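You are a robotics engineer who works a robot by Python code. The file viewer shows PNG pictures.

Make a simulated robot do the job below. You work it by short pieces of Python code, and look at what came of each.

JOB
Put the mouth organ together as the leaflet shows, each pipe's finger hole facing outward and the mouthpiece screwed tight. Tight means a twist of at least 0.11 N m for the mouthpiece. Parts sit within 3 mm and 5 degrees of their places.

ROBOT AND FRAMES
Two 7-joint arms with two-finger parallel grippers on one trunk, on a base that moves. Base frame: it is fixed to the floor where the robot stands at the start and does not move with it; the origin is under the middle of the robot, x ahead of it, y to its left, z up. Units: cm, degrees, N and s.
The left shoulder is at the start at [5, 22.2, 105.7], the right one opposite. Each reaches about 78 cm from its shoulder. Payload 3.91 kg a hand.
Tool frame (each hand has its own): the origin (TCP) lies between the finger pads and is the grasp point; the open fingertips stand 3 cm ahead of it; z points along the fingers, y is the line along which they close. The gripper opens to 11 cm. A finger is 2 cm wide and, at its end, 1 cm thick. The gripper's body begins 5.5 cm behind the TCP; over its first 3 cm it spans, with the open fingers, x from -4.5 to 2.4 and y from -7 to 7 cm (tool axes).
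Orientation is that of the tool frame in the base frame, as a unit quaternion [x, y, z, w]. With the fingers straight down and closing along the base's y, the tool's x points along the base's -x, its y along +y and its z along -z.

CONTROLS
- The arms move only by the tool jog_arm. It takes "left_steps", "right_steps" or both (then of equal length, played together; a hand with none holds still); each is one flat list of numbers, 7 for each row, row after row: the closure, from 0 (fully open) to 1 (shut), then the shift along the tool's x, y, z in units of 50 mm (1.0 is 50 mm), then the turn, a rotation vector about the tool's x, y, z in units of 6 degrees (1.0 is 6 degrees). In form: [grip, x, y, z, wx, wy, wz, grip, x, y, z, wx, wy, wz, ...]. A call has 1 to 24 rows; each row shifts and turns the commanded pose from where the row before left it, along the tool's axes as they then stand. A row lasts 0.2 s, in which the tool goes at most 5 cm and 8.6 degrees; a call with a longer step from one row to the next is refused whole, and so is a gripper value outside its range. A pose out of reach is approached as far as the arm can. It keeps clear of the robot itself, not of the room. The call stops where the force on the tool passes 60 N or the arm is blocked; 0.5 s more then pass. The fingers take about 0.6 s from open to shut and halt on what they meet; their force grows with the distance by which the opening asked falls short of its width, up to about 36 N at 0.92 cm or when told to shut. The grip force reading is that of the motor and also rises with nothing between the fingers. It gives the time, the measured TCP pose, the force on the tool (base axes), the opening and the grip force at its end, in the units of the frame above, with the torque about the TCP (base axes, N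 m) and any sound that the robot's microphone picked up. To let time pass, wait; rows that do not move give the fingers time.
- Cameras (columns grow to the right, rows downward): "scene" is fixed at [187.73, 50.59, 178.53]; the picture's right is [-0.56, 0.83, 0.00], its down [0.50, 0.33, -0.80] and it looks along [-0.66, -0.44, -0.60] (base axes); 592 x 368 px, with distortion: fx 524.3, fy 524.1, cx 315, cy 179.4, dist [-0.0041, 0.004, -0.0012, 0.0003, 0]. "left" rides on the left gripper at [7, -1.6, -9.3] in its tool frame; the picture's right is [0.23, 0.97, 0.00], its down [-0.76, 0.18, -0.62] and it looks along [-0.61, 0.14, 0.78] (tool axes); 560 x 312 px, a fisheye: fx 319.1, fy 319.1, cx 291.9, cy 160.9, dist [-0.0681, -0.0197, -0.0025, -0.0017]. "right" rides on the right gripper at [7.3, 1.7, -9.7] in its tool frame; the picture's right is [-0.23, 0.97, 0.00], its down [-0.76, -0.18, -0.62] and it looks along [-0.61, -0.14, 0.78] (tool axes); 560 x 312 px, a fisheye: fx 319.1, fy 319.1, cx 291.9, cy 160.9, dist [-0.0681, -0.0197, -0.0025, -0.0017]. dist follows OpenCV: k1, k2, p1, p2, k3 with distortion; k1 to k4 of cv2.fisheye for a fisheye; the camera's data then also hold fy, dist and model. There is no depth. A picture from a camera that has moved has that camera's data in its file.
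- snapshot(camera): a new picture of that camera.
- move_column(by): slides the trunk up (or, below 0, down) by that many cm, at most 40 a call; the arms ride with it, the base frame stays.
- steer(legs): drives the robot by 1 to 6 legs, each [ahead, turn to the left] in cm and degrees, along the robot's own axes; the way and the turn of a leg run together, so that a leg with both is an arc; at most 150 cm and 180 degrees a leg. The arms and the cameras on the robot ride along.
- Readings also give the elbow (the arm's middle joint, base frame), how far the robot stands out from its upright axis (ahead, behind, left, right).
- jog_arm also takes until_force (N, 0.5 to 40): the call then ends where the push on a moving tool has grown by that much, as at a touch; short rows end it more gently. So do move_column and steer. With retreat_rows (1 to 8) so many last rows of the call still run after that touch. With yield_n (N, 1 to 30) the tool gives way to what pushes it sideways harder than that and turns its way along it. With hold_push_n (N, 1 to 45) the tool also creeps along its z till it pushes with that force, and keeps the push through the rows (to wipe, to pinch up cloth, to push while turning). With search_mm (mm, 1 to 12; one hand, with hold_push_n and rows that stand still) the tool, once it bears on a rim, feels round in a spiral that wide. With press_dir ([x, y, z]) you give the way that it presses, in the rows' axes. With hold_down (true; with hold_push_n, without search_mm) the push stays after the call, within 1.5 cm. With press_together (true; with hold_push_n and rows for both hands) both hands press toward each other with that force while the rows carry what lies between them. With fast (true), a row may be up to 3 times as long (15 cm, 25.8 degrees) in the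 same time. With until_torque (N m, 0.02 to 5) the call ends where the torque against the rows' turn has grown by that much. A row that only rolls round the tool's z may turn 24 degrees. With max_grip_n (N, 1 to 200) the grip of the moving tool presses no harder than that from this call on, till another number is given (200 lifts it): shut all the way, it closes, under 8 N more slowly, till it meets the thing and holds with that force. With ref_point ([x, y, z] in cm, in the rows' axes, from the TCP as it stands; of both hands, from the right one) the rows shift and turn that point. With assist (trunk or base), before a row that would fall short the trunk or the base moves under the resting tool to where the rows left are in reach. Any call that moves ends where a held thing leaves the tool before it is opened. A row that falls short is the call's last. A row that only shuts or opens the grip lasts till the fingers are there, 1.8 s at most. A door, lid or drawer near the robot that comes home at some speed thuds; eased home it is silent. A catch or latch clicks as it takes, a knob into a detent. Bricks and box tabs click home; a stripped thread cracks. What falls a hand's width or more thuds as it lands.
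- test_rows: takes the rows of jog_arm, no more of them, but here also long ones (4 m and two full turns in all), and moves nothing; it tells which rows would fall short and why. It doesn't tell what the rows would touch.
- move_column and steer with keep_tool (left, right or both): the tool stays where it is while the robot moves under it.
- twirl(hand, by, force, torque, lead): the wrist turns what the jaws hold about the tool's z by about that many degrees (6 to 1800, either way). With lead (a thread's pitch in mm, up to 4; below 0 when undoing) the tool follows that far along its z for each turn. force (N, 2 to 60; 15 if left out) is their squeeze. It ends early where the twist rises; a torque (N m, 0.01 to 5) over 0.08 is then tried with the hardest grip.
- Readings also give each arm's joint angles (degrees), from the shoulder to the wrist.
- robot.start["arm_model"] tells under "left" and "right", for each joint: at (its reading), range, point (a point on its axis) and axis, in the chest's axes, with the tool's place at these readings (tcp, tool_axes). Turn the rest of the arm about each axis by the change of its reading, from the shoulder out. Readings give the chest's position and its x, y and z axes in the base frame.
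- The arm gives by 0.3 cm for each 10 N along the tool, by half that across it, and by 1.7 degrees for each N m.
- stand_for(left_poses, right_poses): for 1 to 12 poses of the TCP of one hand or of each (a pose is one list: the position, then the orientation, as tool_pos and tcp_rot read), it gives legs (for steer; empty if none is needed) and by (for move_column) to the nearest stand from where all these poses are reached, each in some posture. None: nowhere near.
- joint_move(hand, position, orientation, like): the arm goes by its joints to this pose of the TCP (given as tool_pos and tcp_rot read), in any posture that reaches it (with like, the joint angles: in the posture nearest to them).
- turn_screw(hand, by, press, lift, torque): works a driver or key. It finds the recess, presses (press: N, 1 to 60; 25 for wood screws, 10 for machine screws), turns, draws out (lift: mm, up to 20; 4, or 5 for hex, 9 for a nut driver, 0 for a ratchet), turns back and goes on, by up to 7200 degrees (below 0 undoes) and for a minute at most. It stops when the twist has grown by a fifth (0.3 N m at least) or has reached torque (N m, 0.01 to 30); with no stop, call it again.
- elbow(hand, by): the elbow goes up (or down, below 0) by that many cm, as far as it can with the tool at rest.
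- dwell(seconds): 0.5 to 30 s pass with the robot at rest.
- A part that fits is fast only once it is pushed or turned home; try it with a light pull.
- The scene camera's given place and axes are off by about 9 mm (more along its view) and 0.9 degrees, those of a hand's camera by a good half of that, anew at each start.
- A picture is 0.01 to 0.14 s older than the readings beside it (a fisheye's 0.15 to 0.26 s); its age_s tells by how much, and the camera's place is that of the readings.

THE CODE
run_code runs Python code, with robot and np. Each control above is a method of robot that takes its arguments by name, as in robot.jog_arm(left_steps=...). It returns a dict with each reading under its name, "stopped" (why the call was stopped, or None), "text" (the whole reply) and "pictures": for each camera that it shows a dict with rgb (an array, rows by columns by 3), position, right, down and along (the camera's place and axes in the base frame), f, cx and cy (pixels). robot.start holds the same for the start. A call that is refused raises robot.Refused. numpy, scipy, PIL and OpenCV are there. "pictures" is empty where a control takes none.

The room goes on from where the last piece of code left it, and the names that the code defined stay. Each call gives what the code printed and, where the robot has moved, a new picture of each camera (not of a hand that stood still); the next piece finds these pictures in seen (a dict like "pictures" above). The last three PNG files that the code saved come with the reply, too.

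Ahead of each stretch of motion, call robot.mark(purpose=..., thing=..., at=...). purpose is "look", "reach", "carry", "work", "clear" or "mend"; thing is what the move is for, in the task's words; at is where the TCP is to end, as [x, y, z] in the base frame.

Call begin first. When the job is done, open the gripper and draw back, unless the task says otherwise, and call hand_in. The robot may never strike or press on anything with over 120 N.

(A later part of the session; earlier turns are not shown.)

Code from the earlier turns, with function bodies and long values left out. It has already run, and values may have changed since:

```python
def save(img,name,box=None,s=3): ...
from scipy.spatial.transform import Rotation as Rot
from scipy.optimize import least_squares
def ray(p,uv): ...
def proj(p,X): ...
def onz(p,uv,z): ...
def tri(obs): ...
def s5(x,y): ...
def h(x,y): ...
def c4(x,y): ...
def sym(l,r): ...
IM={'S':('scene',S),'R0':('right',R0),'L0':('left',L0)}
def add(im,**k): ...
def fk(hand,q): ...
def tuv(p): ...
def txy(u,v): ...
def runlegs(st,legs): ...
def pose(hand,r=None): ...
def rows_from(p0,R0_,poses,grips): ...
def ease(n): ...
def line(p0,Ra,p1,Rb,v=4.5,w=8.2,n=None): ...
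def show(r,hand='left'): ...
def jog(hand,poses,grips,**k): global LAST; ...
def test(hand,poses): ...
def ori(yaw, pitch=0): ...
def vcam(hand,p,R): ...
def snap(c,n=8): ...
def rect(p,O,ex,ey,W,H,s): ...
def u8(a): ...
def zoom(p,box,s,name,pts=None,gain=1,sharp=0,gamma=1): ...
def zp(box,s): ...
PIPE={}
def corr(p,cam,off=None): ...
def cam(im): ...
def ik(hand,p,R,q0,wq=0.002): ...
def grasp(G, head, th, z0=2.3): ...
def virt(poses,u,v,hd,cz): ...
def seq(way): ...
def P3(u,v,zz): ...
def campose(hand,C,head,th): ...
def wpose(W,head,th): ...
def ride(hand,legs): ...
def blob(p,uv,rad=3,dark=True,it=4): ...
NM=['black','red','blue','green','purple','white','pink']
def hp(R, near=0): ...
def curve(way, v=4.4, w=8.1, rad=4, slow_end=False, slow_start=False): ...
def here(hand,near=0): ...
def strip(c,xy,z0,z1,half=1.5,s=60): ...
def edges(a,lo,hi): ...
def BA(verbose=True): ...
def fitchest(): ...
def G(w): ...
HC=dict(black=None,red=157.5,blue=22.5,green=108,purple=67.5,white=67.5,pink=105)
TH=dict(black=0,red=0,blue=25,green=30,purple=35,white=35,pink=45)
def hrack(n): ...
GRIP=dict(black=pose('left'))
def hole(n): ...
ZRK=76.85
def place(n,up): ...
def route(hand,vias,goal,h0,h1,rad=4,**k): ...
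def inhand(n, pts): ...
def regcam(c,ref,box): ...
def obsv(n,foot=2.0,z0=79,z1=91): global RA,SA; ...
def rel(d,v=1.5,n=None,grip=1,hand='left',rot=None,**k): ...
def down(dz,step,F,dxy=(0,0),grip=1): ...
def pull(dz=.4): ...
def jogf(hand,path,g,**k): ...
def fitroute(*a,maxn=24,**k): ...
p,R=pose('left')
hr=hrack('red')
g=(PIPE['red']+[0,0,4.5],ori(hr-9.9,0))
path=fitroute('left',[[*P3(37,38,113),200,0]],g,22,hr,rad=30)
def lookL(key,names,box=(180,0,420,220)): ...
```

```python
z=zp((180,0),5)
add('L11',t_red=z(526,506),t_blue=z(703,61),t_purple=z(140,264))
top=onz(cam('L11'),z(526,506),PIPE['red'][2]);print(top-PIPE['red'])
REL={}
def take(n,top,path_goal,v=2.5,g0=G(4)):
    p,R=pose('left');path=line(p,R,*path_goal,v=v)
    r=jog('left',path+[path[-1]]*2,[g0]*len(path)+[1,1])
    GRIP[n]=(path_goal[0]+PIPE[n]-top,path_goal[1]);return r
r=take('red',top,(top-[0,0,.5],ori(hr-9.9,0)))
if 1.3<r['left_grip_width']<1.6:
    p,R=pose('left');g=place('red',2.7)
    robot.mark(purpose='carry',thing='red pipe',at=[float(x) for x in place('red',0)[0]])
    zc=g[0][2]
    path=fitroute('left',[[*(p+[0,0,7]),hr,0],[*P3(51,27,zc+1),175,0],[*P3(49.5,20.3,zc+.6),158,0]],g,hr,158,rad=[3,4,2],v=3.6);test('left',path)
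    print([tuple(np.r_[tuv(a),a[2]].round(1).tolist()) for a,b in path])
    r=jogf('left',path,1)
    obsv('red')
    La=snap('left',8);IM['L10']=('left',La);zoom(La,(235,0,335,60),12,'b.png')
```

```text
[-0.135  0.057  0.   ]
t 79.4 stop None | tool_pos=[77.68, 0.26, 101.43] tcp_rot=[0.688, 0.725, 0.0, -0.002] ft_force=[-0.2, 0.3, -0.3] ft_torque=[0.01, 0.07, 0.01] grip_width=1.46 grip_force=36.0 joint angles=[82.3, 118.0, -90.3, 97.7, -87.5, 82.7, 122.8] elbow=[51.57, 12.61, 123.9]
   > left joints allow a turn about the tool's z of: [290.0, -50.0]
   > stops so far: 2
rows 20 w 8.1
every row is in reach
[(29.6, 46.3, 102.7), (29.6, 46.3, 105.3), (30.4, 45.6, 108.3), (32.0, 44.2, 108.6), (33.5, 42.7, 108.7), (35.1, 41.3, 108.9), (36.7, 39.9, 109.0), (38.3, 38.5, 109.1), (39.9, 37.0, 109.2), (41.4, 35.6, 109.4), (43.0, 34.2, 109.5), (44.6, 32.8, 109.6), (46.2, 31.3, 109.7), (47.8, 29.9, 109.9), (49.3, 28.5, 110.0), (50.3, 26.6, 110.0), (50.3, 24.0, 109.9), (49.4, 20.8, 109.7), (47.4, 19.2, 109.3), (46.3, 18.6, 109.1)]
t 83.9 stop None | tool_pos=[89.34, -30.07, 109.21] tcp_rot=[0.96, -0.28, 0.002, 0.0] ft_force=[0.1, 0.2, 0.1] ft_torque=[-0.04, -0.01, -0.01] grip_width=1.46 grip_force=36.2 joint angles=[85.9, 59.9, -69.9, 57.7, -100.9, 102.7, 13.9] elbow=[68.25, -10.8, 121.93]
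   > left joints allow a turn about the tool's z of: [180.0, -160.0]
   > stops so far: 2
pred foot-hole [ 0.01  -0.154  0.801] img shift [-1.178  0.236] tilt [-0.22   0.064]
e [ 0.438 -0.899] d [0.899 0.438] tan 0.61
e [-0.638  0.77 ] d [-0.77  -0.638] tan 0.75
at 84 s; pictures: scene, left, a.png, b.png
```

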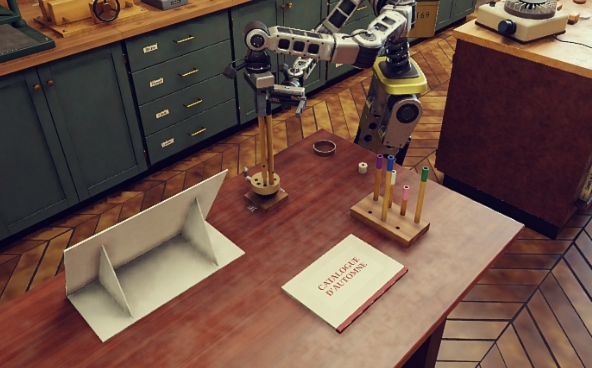

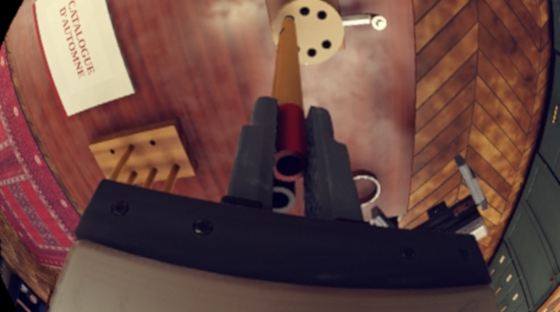

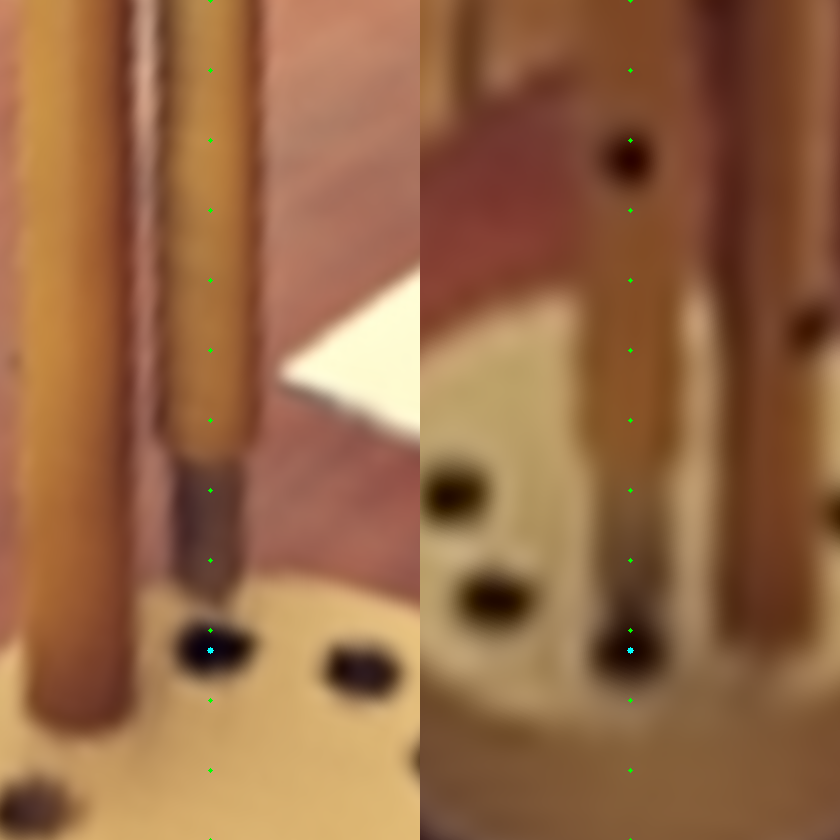

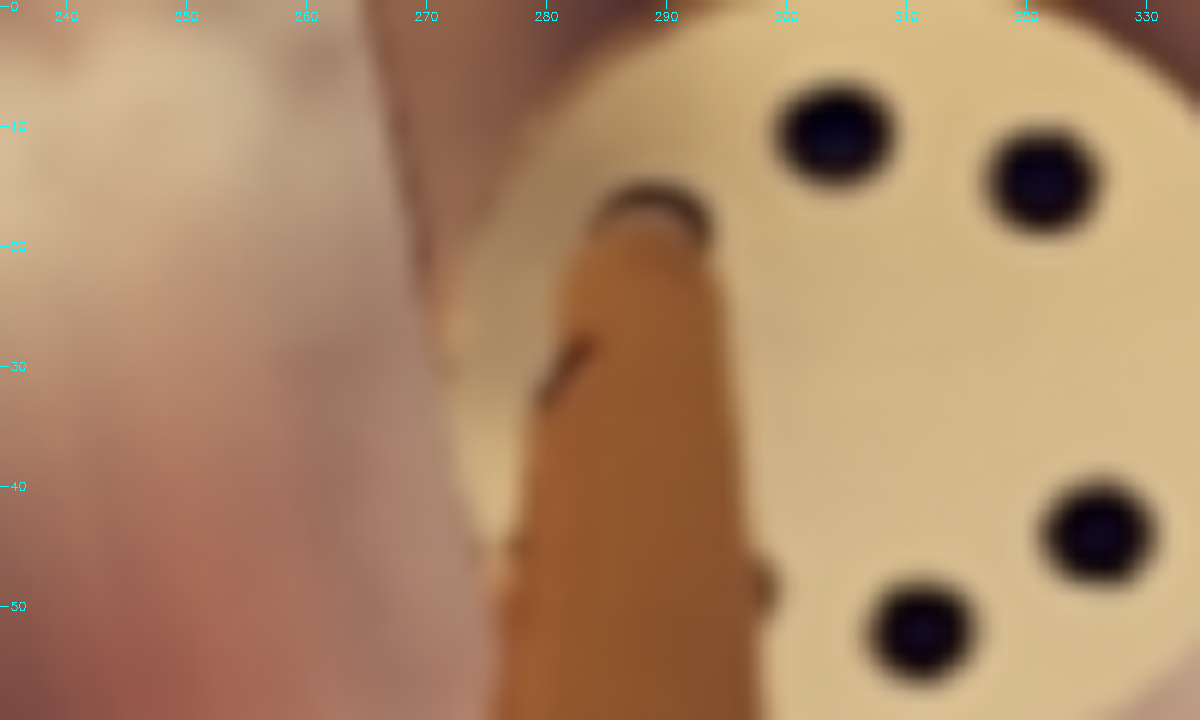

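```python
robot.mark(purpose='work',thing='red pipe',at=[float(x) for x in place('red',0)[0]])
r=down(4.0,.3,15,(-.05,-.05))
z0=r['left_tool_pos'][2]
if z0<106.7:
    p,R=pose('left');r=jog('left',[(p+[0,0,.36*s],R) for s in(.5,1,1,1,1)],1)
obsv('red')
```

```text
t 87.4 stop stopped in row 14 (left hand): the force on the tool changed by as much as was asked; the commanded pose now lies on the row's line, as far along as the tool got | tool_pos=[89.06, -30.01, 106.26] tcp_rot=[0.96, -0.28, 0.003, -0.001] ft_force=[0.5, -0.3, 3.8] ft_torque=[0.03, -0.09, 0.06] grip_width=1.46 grip_force=36.1 joint angles=[81.9, 60.8, -70.1, 59.2, -100.4, 98.6, 14.7] elbow=[68.23, -10.57, 121.06]
   > left joints allow a turn about the tool's z of: [180.0, -160.0]
   > stops so far: 2
   > stopped in row 14 (left hand): the force on the tool changed by as much as was asked; the commanded pose now lies on the row's line, as far along as the tool got
t 88.4 stop None | tool_pos=[89.14, -30.0, 106.37] tcp_rot=[0.96, -0.28, 0.002, -0.001] ft_force=[-0.7, -0.2, 0.0] ft_torque=[0.01, -0.03, 0.02] grip_width=1.46 grip_force=35.1 joint angles=[82.2, 60.6, -70.1, 58.8, -100.4, 99.0, 14.5] elbow=[68.27, -10.31, 121.04]
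   > left joints allow a turn about the tool's z of: [180.0, -160.0]
   > stops so far: 2
pred foot-hole [-0.175 -0.033 -2.039] img shift [-1.279  0.23 ] tilt [-0.252 -0.046]
e [ 0.438 -0.899] d [0.899 0.438] tan 0.61
e [-0.638  0.77 ] d [-0.77  -0.638] tan 0.75
at 88 s; pictures: scene, left, a.png
```

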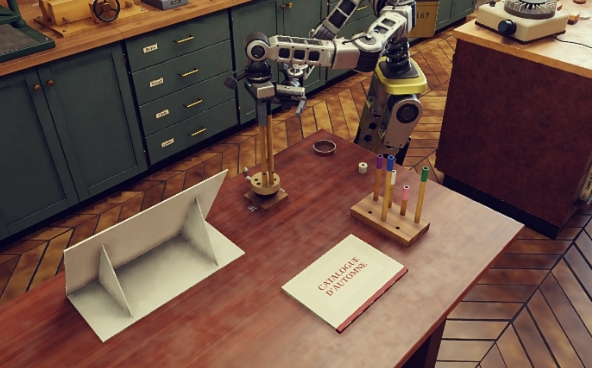

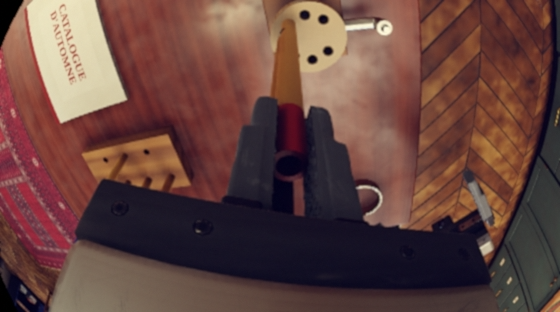

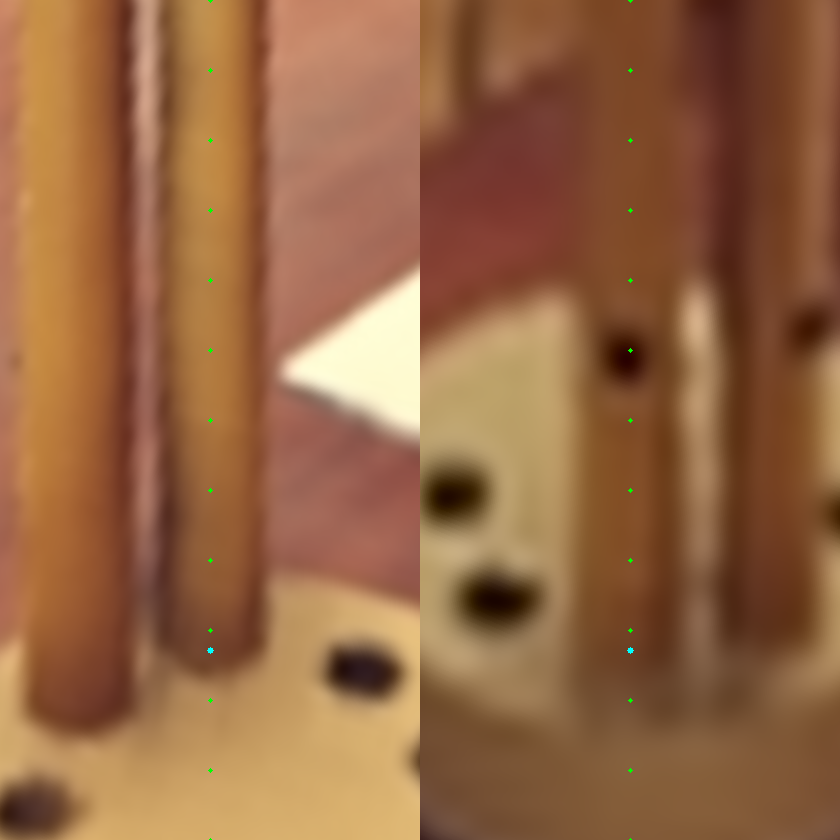

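```python
p,R=pose('left')
r=jog('left',[(p-[0,0,.3],R)],1)
p,R=pose('left')
robot.mark(purpose='clear',thing='red pipe',at=[float(x) for x in p+[0,0,8.5]])
r=jog('left',[(p,R),(p,R)]+line(p,R,p+[0,0,8.7],R,v=3),G(3.6))
TH['blue']=28;hr=hrack('blue');gb=grasp(PIPE['blue']-[0,0,2.5],hr,TH['blue']);pre=(gb[0]-gb[1].apply([0,0,4.5]),gb[1])
path=fitroute('left',[[*P3(38,32,113),125,8]],pre,158,hr,rad=15);test('left',path)
robot.mark(purpose='reach',thing='blue pipe',at=[float(x) for x in gb[0]])
r=jogf('left',path,G(3.6))
lookL('L12',NM[2:]);obsv('red',z1=95)
```

```text
t 88.9 stop None | tool_pos=[89.13, -30.0, 106.2] tcp_rot=[0.96, -0.28, 0.002, 0.0] ft_force=[-0.2, 0.2, 0.9] ft_torque=[0.0, -0.06, -0.01] grip_width=1.46 grip_force=36.5 joint angles=[82.0, 60.6, -70.1, 58.8, -100.4, 98.8, 14.5] elbow=[68.27, -10.31, 121.04]
   > left joints allow a turn about the tool's z of: [180.0, -160.0]
   > stops so far: 2
t 90.7 stop None | tool_pos=[89.02, -30.17, 114.94] tcp_rot=[0.96, -0.281, 0.002, 0.0] ft_force=[0.4, 1.1, -0.2] ft_torque=[-0.04, -0.01, -0.01] grip_width=3.56 grip_force=0.1 joint angles=[93.2, 57.3, -68.9, 53.8, -103.3, 109.9, 12.3] elbow=[68.15, -11.83, 124.48]
   > left joints allow a turn about the tool's z of: [180.0, -160.0]
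   > stops so far: 2
rows 13 w 8.1
every row is in reach
t 93.7 stop None | tool_pos=[76.9, 2.23, 102.71] tcp_rot=[-0.544, 0.803, 0.136, 0.201] ft_force=[-0.2, -0.2, 0.3] ft_torque=[0.0, 0.0, -0.02] grip_width=3.56 grip_force=0.0 joint angles=[74.6, 117.3, -87.8, 111.7, -113.4, 88.6, -63.9] elbow=[52.49, 12.23, 126.1]
   > left joints allow a turn about the tool's z of: [110.0, -250.0]
   > stops so far: 2
pred foot-hole [-7.863 43.85  -2.553] img shift [-1.106  0.408] tilt [-10.021 -25.053]
e [ 0.438 -0.899] d [0.899 0.438] tan 0.61
e [-0.638  0.77 ] d [-0.77  -0.638] tan 0.75
at 94 s; pictures: scene, left, b.png, a.png
```

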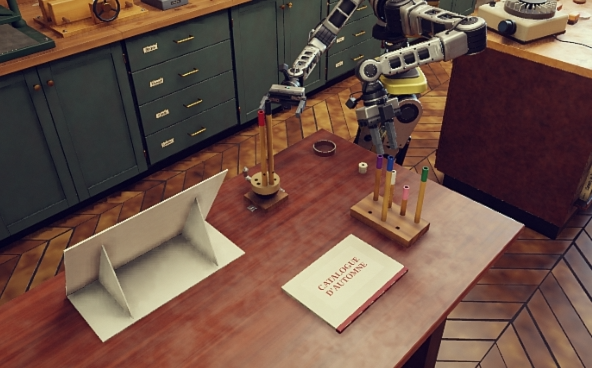

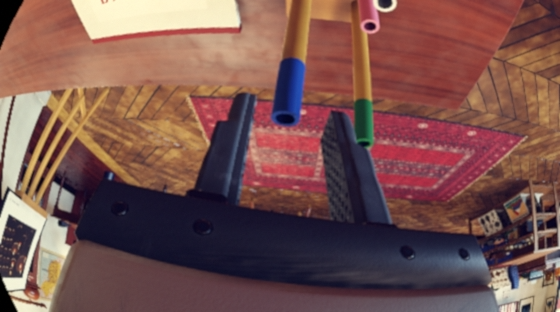

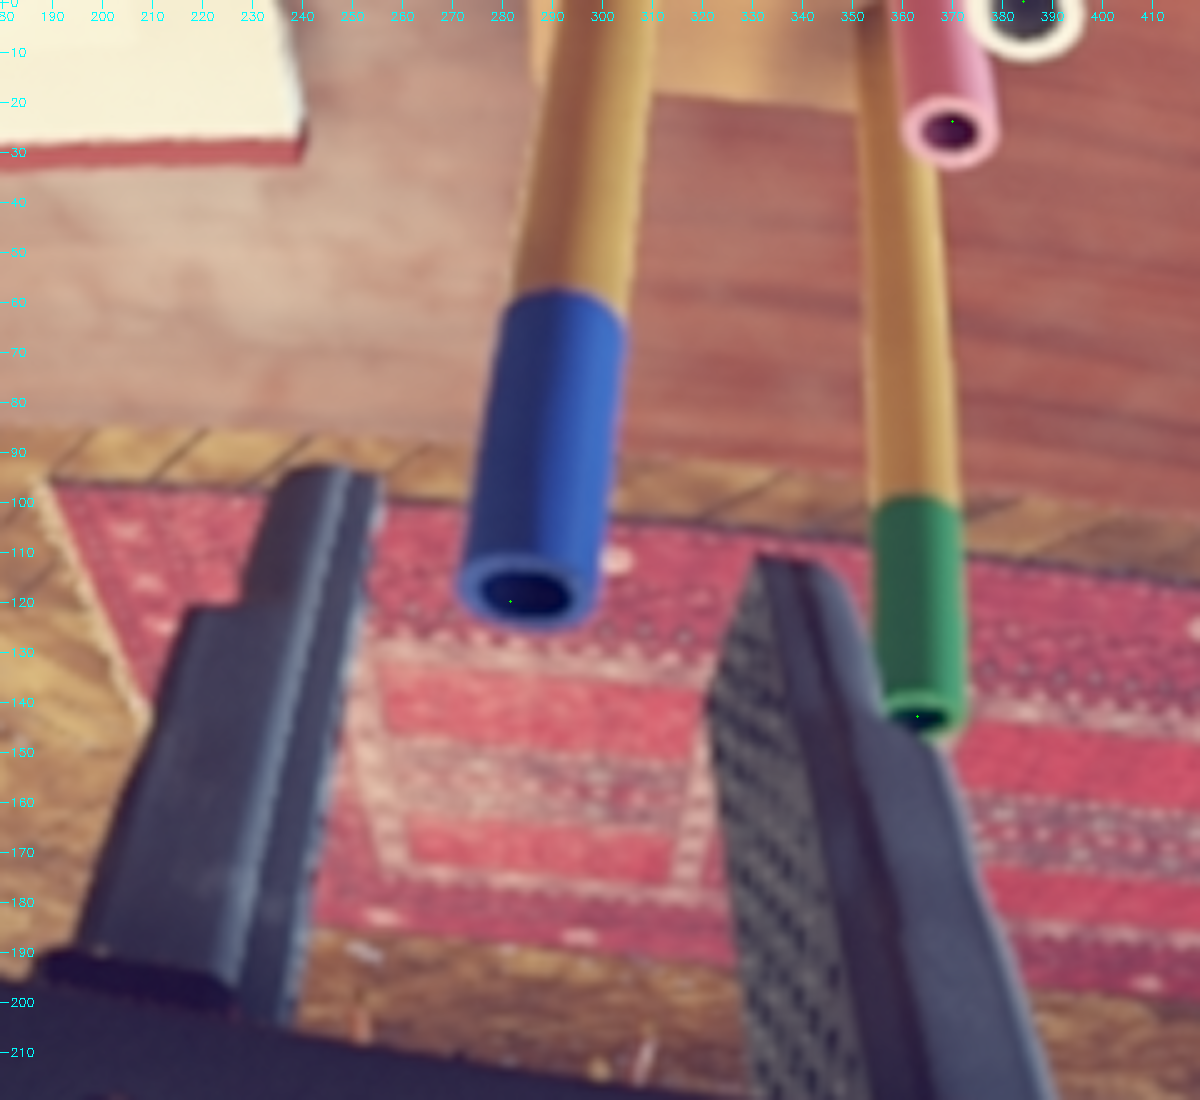

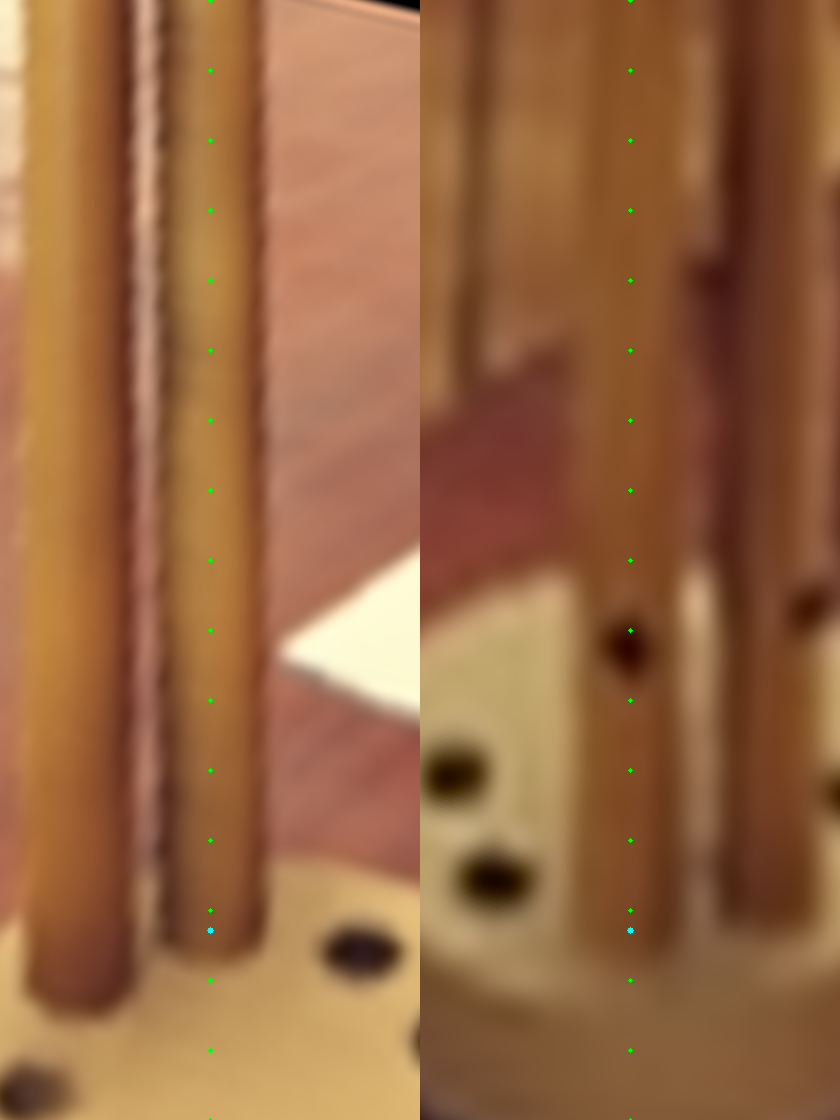

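```python
def seetop(key,n,uv):
    add(key,**{'t_'+n:uv});c=cam(key)
    s=least_squares(lambda d:np.r_[(proj(c,PIPE[n]+d)-uv)/.5,d/[.15,.15,.1]],np.zeros(3));print('top off',s.x);return PIPE[n]+s.x
add('L12',t_green=z(918,717),t_pink=z(950,131))
top=seetop('L12','blue',z(527,593))
r=take('blue',top,grasp(top-[0,0,2.5],hr,TH['blue']),g0=G(3.6))
def hv(hd): return np.r_[np.cos(np.radians(hd-9.9)),np.sin(np.radians(hd-9.9)),0]
if 1.2<r['left_grip_width']<1.6:
    p,R=pose('left');g=place('blue',2.7);hc=HC['blue'];g=(g[0]-.5*hv(hc),g[1])
    robot.mark(purpose='carry',thing='blue pipe',at=[float(x) for x in place('blue',0)[0]])
    path=fitroute('left',[[*(p+[0,0,7.5]),hr,28],[*(g[0]-3*hv(hc-25)+[0,0,.6]),hc,28]],g,hr,hc,rad=[3,2],v=3.6);test('left',path)
    print([tuple(np.r_[tuv(a),a[2]].round(1).tolist()) for a,b in path])
    r=jogf('left',path,1)
    obsv('blue')
```

```text
top off [-0.185 -0.045 -0.066]
t 95.2 stop None | tool_pos=[78.0, 4.12, 98.58] tcp_rot=[-0.541, 0.805, 0.136, 0.2] ft_force=[-0.3, 0.4, 0.1] ft_torque=[-0.01, 0.01, 0.0] grip_width=1.43 grip_force=36.5 joint angles=[72.3, 115.8, -94.5, 107.0, -115.4, 79.3, -63.5] elbow=[53.22, 11.79, 125.55]
   > left joints allow a turn about the tool's z of: [110.0, -270.0]
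   > stops so far: 2
rows 14 w 8.1
every row is in reach
[(29.2, 50.2, 99.8), (29.2, 50.2, 102.4), (29.5, 49.2, 105.6), (30.3, 46.0, 106.2), (31.3, 42.7, 106.3), (32.2, 39.3, 106.3), (33.1, 36.0, 106.4), (34.0, 32.6, 106.5), (34.9, 29.3, 106.6), (35.8, 25.9, 106.7), (36.7, 22.6, 106.7), (37.7, 19.3, 106.8), (39.7, 18.0, 106.5), (40.9, 18.0, 106.3)]
t 98.5 stop None | tool_pos=[84.05, -29.69, 106.3] tcp_rot=[-0.109, 0.964, 0.027, 0.241] ft_force=[-0.4, -0.8, -1.0] ft_torque=[0.02, 0.02, 0.0] grip_width=1.43 grip_force=36.3 joint angles=[77.0, 73.2, -73.7, 100.1, -121.1, 93.6, -92.6] elbow=[66.86, -4.03, 120.91]
   > left joints allow a turn about the tool's z of: [80.0, -270.0]
   > stops so far: 2
pred foot-hole [-0.401 -0.167  0.75 ] img shift [-1.291  0.041] tilt [-0.074  0.011]
e [ 0.504 -0.864] d [0.864 0.504] tan 0.68
e [-0.62   0.785] d [-0.785 -0.62 ] tan 0.74
at 98 s; pictures: scene, left, a.png
```

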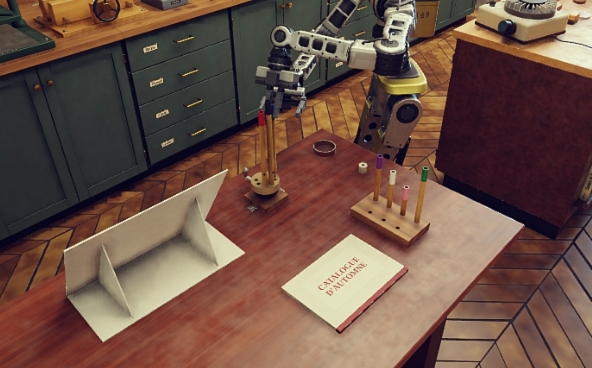

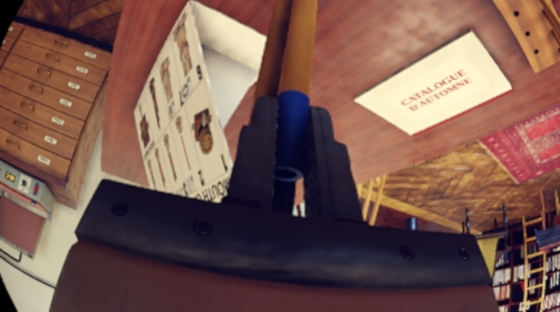

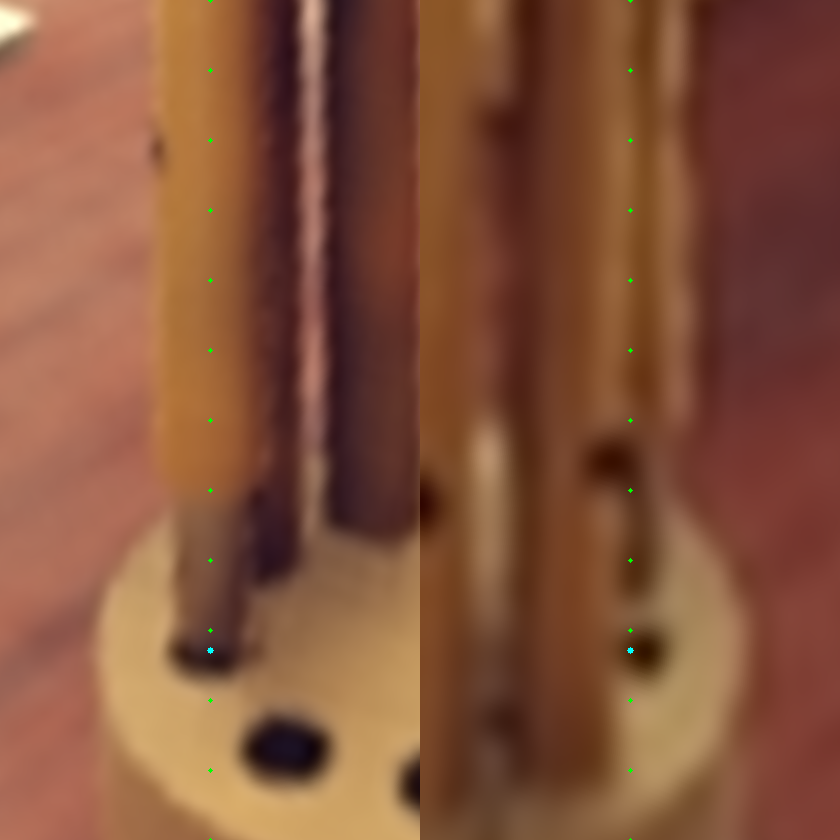

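```python
r=rel([.31,.17,-.45],n=2);obsv('blue')
```

```text
t 99.1 stop None | tool_pos=[84.25, -29.52, 105.87] tcp_rot=[-0.109, 0.964, 0.027, 0.241] ft_force=[-0.7, -0.2, -0.7] ft_torque=[0.02, -0.02, 0.0] grip_width=1.43 grip_force=36.2 joint angles=[76.5, 73.3, -73.8, 99.6, -121.3, 92.8, -92.8] elbow=[66.7, -4.18, 120.95]
   > left joints allow a turn about the tool's z of: [80.0, -270.0]
   > stops so far: 2
pred foot-hole [-0.201  0.003  0.32 ] img shift [-1.191  0.16 ] tilt [-0.074  0.011]
e [ 0.504 -0.864] d [0.864 0.504] tan 0.68
e [-0.62   0.785] d [-0.785 -0.62 ] tan 0.74
at 99 s; pictures: scene, left, a.png
```

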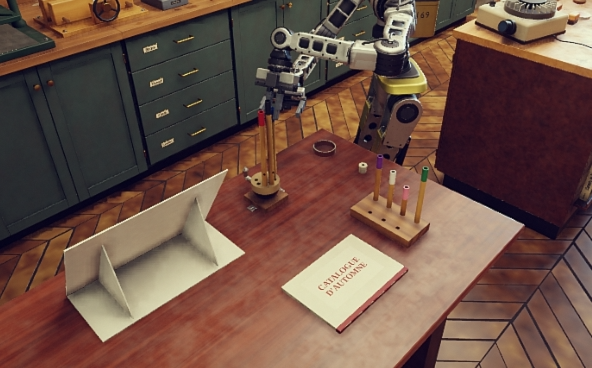

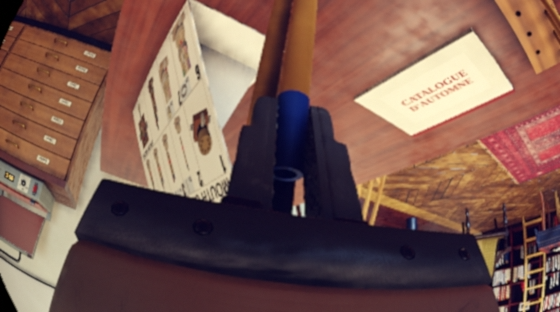

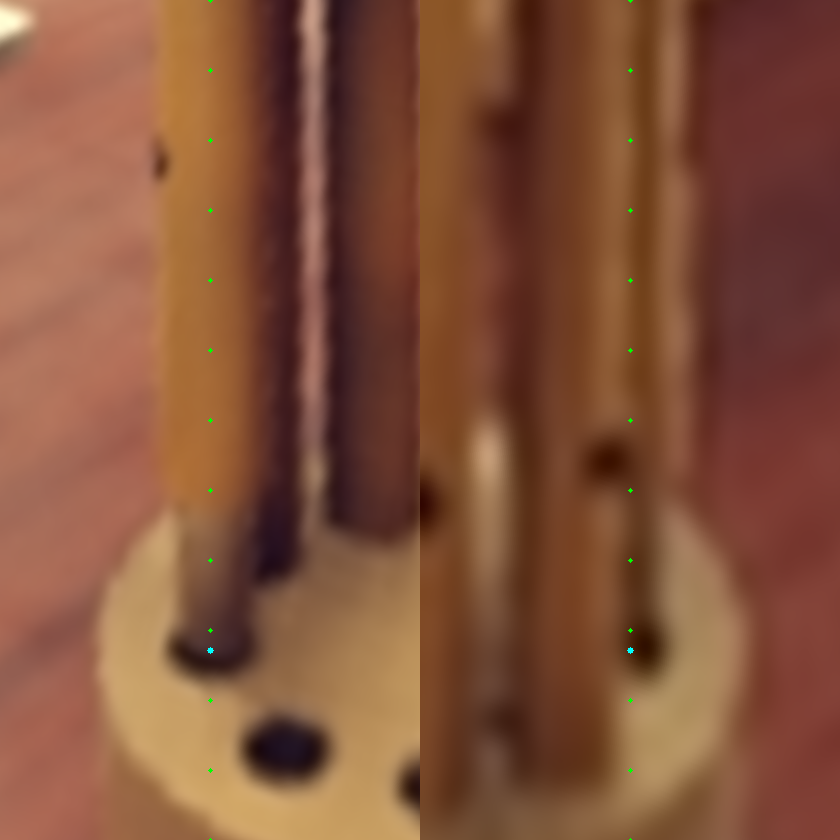

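```python
def insert(n,dxy,F=10,extra=.9):
    p,R=pose('left');h_=inhand(n,[[*PIPE[n][:2],ZRK]])[0][2]-81.71;k=int(np.ceil((h_+extra)/.3))
    robot.mark(purpose='work',thing=n+' pipe',at=[float(x) for x in place(n,0)[0]])
    d=np.r_[dxy,0];path=[(p+d-[0,0,.05],R)]+[(p+d-[0,0,(h_+extra)*(i+1)/k],R) for i in range(k)]
    r=jog('left',path,1,until_force=F);obsv(n);return r
r=insert('blue',[.10,.10])
```

```text
t 102.2 stop stopped in row 12 (left hand): the force on the tool changed by as much as was asked; the commanded pose now lies on the row's line, as far along as the tool got | tool_pos=[84.43, -29.41, 103.21] tcp_rot=[-0.109, 0.964, 0.027, 0.241] ft_force=[-0.5, 0.3, 3.1] ft_torque=[0.08, 0.04, 0.02] grip_width=1.43 grip_force=35.9 joint angles=[73.5, 73.2, -75.0, 99.0, -122.8, 89.3, -91.4] elbow=[66.57, -3.93, 120.23]
   > left joints allow a turn about the tool's z of: [80.0, -270.0]
   > stops so far: 2
   > stopped in row 12 (left hand): the force on the tool changed by as much as was asked; the commanded pose now lies on the row's line, as far along as the tool got
pred foot-hole [-0.021  0.113 -2.34 ] img shift [-1.132 -0.112] tilt [-0.074  0.011]
e [ 0.504 -0.864] d [0.864 0.504] tan 0.68
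e [-0.62   0.785] d [-0.785 -0.62 ] tan 0.74
at 102 s; pictures: scene, left, a.png
```

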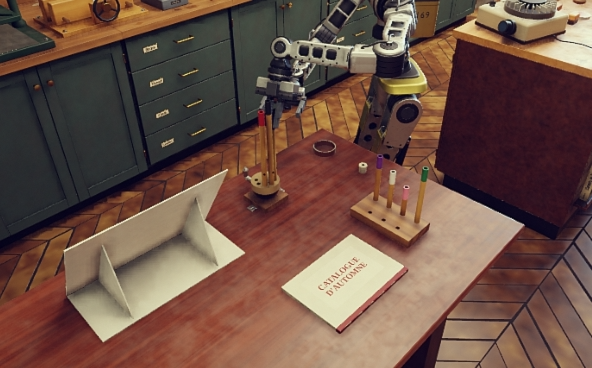

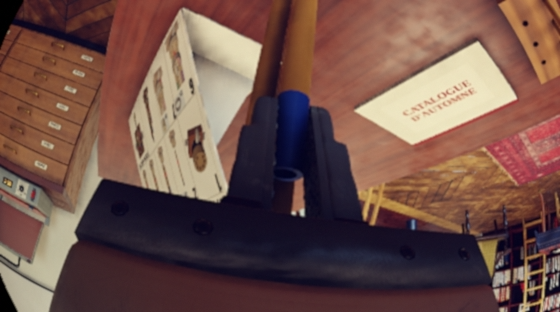

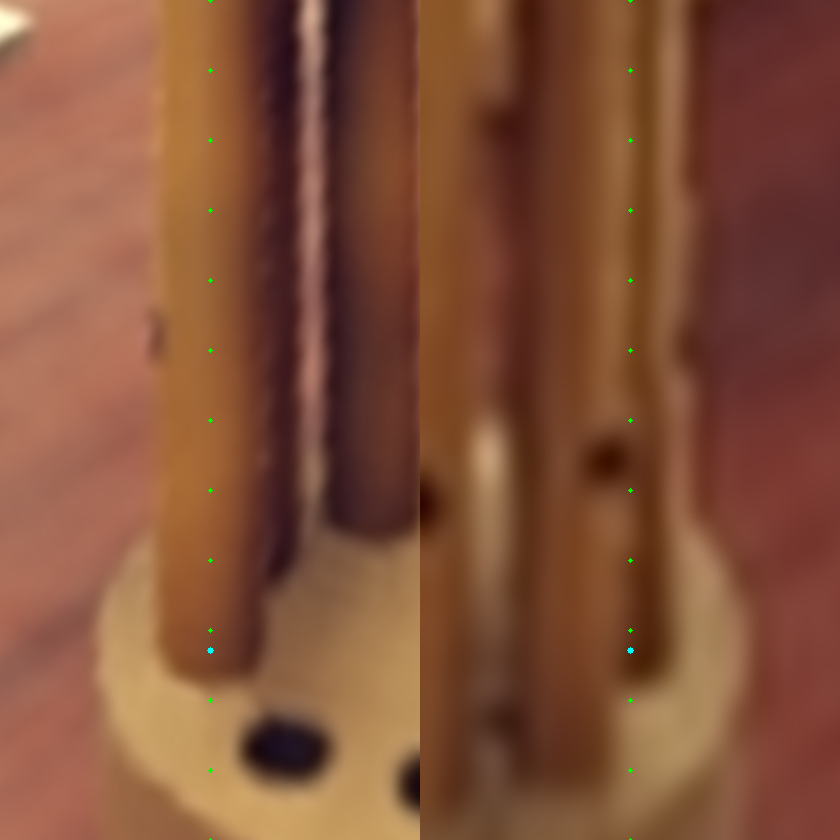

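```python
def letgo(n,w=3.0,back=6):
    p,R=pose('left');e=p-R.apply([0,0,back])
    robot.mark(purpose='clear',thing=n+' pipe',at=[float(x) for x in e])
    return jog('left',[(p,R),(p,R)]+line(p,R,e,R,v=3),G(w))
r=letgo('blue');obsv('blue',z1=95)
HC['green']=95;TH['green']=25;Z0=dict(green=2.9);n='green'
hr=hrack(n);hc=HC[n];th=TH[n];gb=grasp(PIPE[n]-[0,0,2.7],hr,th,Z0[n]);pre=(gb[0]-gb[1].apply([0,0,4.5]),gb[1])
pathA=fitroute('left',[[*P3(31,30,110),95,12]],pre,22,hr,rad=15);test('left',pathA)
GRIP[n]=gb;g=place(n,2.7);zc=g[0][2];print(tuv(g[0]),zc)
def W2P(w): return (np.array(w[:3]),ori(w[3]-9.9,w[4]))
vias=[[*(gb[0]+[0,0,6]),hr,th],[*P3(31,30,zc),105,th],[*P3(33,13,zc+.8),hc,th],[*(g[0]-2.2*hv(hc)+[0,0,.6]),hc,th]]
test('left',pathA[3::4]+[pre,gb,W2P(vias[0]),W2P((np.array(vias[0])+vias[1])/2)]+[W2P(v) for v in vias[1:]]+[g,place(n,-.7)])
```

```text
t 103.7 stop None | tool_pos=[81.64, -30.1, 108.5] tcp_rot=[-0.109, 0.964, 0.028, 0.241] ft_force=[-0.4, -0.1, -0.7] ft_torque=[0.02, -0.02, 0.03] grip_width=2.94 grip_force=0.0 joint angles=[78.5, 73.3, -71.3, 105.0, -119.6, 99.2, -90.1] elbow=[66.73, -4.07, 121.11]
   > left joints allow a turn about the tool's z of: [80.0, -270.0]
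   > stops so far: 2
pred foot-hole [-2.816 -0.531  2.951] img shift [-1.333  0.194] tilt [-0.061 -0.099]
e [ 0.504 -0.864] d [0.864 0.504] tan 0.68
e [-0.62   0.785] d [-0.785 -0.62 ] tan 0.74
rows 24 w 11
every row is in reach
[47.268 15.403] 103.57302884625666
every row is in reach
at 104 s; pictures: scene, left, a.png
```

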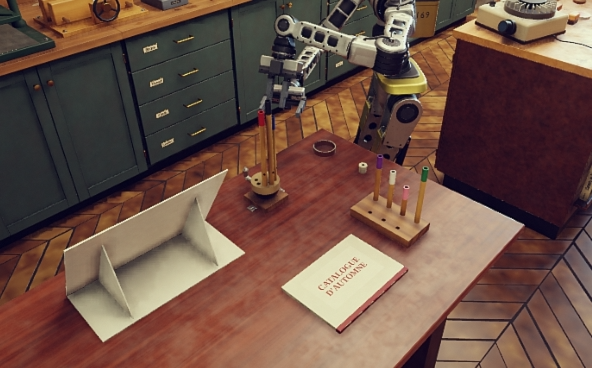

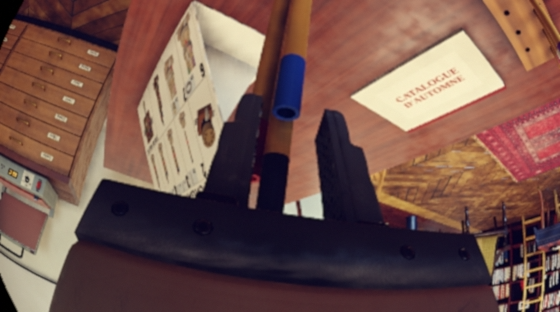

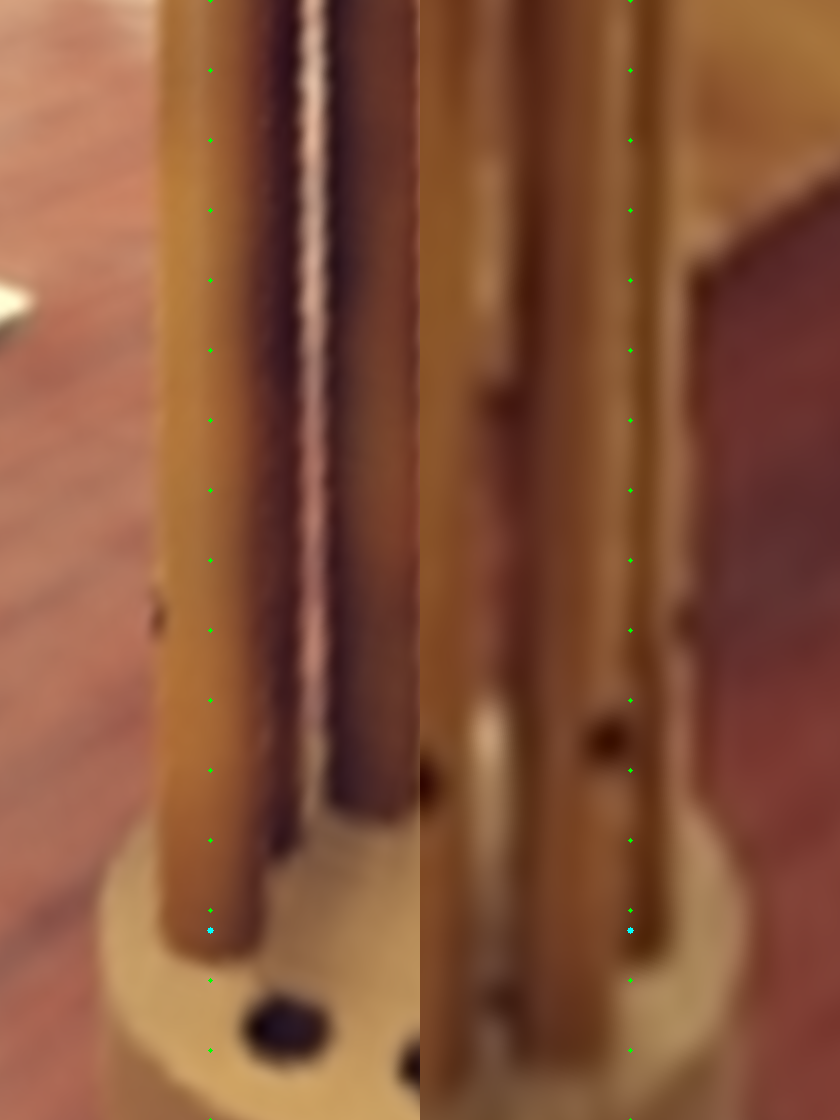

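```python
def boxpts(x,y,z_,s=.5):
    a=[np.linspace(l,h_,max(2,int((h_-l)/s)+1)) for l,h_ in(x,y,z_)]
    g=np.array(np.meshgrid(*a,indexing='ij')).reshape(3,-1).T
    m=np.zeros(len(g),bool)
    for i in range(3): m|=(g[:,i]==a[i][0])|(g[:,i]==a[i][-1])
    return g[m]
def gpts(w,hand='left'):
    sg=-1 if hand=='left' else 1
    F=[]
    for s in(-1,1):
        F+=[boxpts((-1,1),sorted((s*w/2,s*(w/2+1))),(0,3),.25),boxpts((-1,1),sorted((s*w/2,s*(w/2+1.6))),(-5.5,0),.4)]
    return dict(fing=np.vstack(F),body=boxpts((-4.5,2.4),(-7,7),(-8.5,-5.5)),back=np.vstack([boxpts((-4.8,3),(-7,7),(-11.5,-8.5)),boxpts((-5,5),(-5,5),(-23,-11.5),1)]),cam=boxpts((5.8,10.3),(sg*1.8-2,sg*1.8+2),(-13.2,-8.6)))
PLACED=['black','red','blue']
def cyls(skip=()):
    return {n:(hole(n)[:2],PIPE[n][2]+4.8) if n in PLACED else (PIPE[n][:2],PIPE[n][2]) for n in NM if n not in skip}
def clear(path,w,held=None,skip=(),start=None,extra=None):
    from scipy.spatial import cKDTree
    gp=gpts(w)
    if held: gp['pipe']=GRIP[held][1].inv().apply(np.array([[*PIPE[held][:2],zz] for zz in np.arange(ZRK-2,PIPE[held][2],.5)])-GRIP[held][0])
    if extra is not None: gp['extra']=extra
    pr,Rr=pose('right');T=cKDTree(pr+Rr.apply(np.vstack(list(gpts(11,'right').values()))))
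    ps=[start or pose('left')]+list(path);best={}
    for i,(a,b) in enumerate(zip(ps[:-1],ps[1:])):
        for s in(.34,.67,1):
            p=a[0]+(b[0]-a[0])*s;R=a[1]*Rot.from_rotvec((a[1].inv()*b[1]).as_rotvec()*s)
            for k,pt in gp.items():
                X=p+R.apply(pt);r0=.78*(k=='pipe');ds={}
                for n,(xy,zt_) in cyls((held,)+tuple(skip)).items():
                    ds[n]=np.hypot(np.clip(np.linalg.norm(X[:,:2]-xy,axis=1)-.78-r0,0,None),np.clip(X[:,2]-zt_,0,None)).min()
                ds['rhand']=T.query(X[::7])[0].min()-r0;ds['table']=X[:,2].min()-73.8
                for n,d in ds.items():
                    if d<best.get((k,n),(1e9,))[0]: best[k,n]=(round(float(d),2),i)
    o=sorted(best.items(),key=lambda t:t[1]);print('clear',[(k,v) for k,v in o[:6]]);return o[0][1][0]
if clear(pathA,3.6,skip=('green',))>.5:
    robot.mark(purpose='reach',thing='green pipe',at=[float(x) for x in gb[0]])
    r=jogf('left',pathA,G(3.6));lookL('L13',NM[3:])
```

```text
clear [(('fing', 'blue'), (2.61, 1)), (('fing', 'black'), (2.96, 1)), (('fing', 'red'), (4.51, 1)), (('body', 'black'), (5.81, 3)), (('cam', 'black'), (7.81, 8)), (('back', 'black'), (8.4, 5))]
t 108.9 stop None | tool_pos=[75.13, 16.33, 99.97] tcp_rot=[0.825, 0.522, -0.184, 0.118] ft_force=[0.2, 0.5, -0.6] ft_torque=[0.0, 0.03, 0.0] grip_width=3.57 grip_force=0.2 joint angles=[80.9, 115.4, -106.4, 47.6, -52.5, 93.3, 42.1] elbow=[52.67, 12.21, 123.87]
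   > left joints allow a turn about the tool's z of: [220.0, -140.0]
   > stops so far: 2
at 109 s; pictures: scene, left, b.png
```

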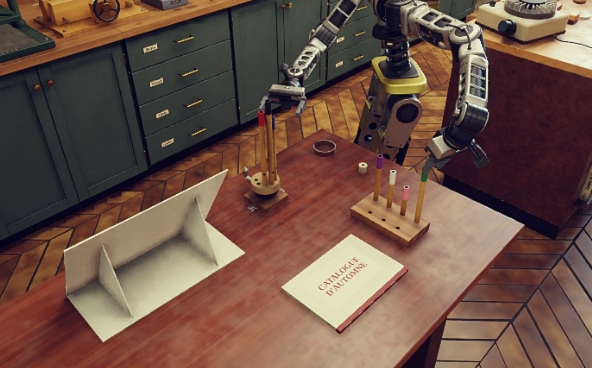

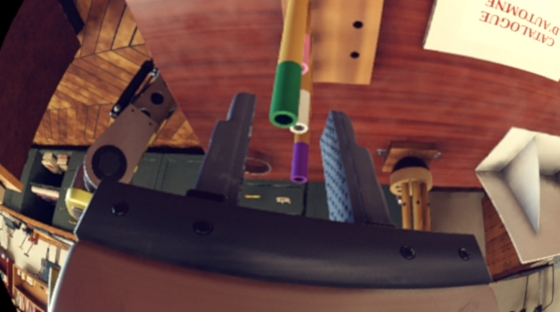

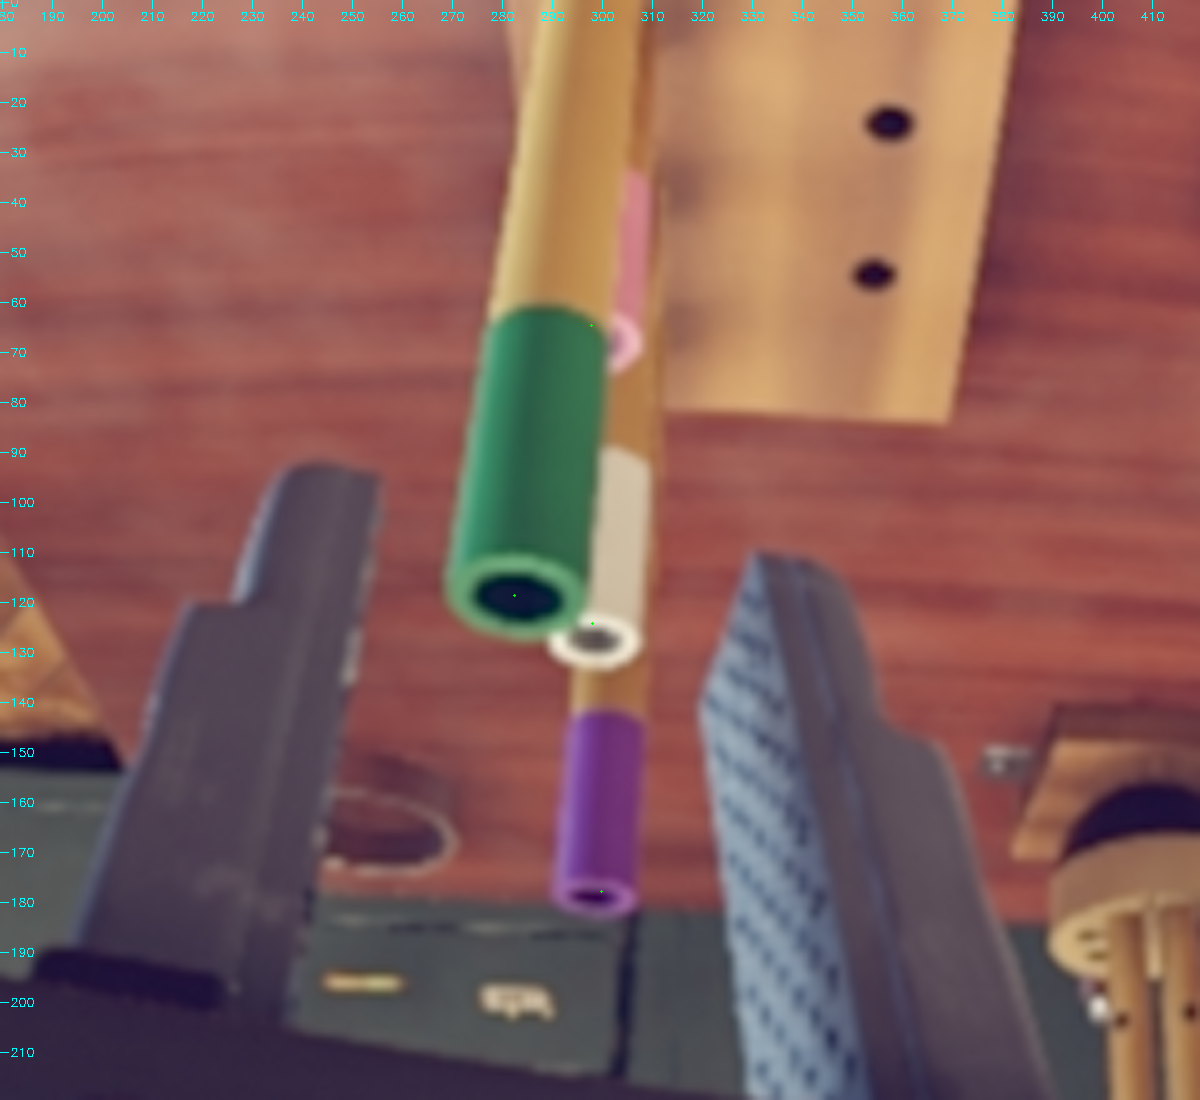

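```python
add('L13',t_white=z(594,640),t_purple=z(594,896),rk1=z(948,424))
top=seetop('L13','green',z(518,597))
r=take('green',top,grasp(top-[0,0,2.7],hr,th,Z0[n]),g0=G(3.6))
if 1.2<r['left_grip_width']<1.6:
    p,R=pose('left');g=place(n,2.6);g=(g[0]-.3*hv(hc),g[1]);zc=g[0][2]
    vias=[[*(p+[0,0,5.5]),hr,th],[*P3(31,56,zc-1),hr-15,th],[*P3(31,30,zc),105,th],[*P3(33,12,zc+.8),hc,th],[*(g[0]-2.2*hv(hc)+[0,0,.6]),hc,th]]
    path=fitroute('left',vias,g,hr,hc,rad=[2,4,6,5,1.5],v=4.2);test('left',path)
    print([tuple(np.r_[tuv(a),a[2]].round(1).tolist()) for a,b in path]);clear(path,1.45,'green')
```

```text
top off [ 0.034 -0.025  0.009]
t 110.3 stop None | tool_pos=[74.13, 14.52, 95.87] tcp_rot=[0.826, 0.521, -0.184, 0.113] ft_force=[-0.4, -0.6, -0.3] ft_torque=[-0.03, -0.01, -0.01] grip_width=1.43 grip_force=36.0 joint angles=[85.5, 116.8, -113.8, 54.5, -52.8, 86.3, 44.7] elbow=[52.09, 12.66, 122.87]
   > left joints allow a turn about the tool's z of: [220.0, -140.0]
   > stops so far: 2
rows 24 w 12
every row is in reach
[(23.6, 59.8, 97.3), (23.7, 59.7, 100.3), (26.9, 58.1, 101.9), (30.1, 55.9, 102.4), (31.0, 53.6, 102.6), (31.0, 51.3, 102.7), (31.0, 49.1, 102.7), (31.0, 46.8, 102.8), (31.0, 44.6, 102.9), (31.0, 42.3, 103.0), (31.0, 40.1, 103.1), (31.0, 37.8, 103.2), (31.0, 35.6, 103.3), (31.0, 33.4, 103.3), (31.1, 30.3, 103.5), (31.4, 26.2, 103.6), (31.9, 22.2, 103.8), (32.3, 18.2, 104.0), (33.3, 14.3, 104.2), (36.7, 12.3, 104.2), (40.7, 12.5, 104.2), (44.8, 12.7, 104.1), (47.4, 13.7, 103.8), (47.3, 15.1, 103.5)]
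clear [(('fing', 'red'), (0.61, 23)), (('pipe', 'red'), (0.87, 23)), (('pipe', 'table'), (1.39, 0)), (('fing', 'black'), (1.74, 23)), (('body', 'black'), (2.08, 23)), (('fing', 'blue'), (2.56, 23))]
at 110 s; pictures: scene, left
```

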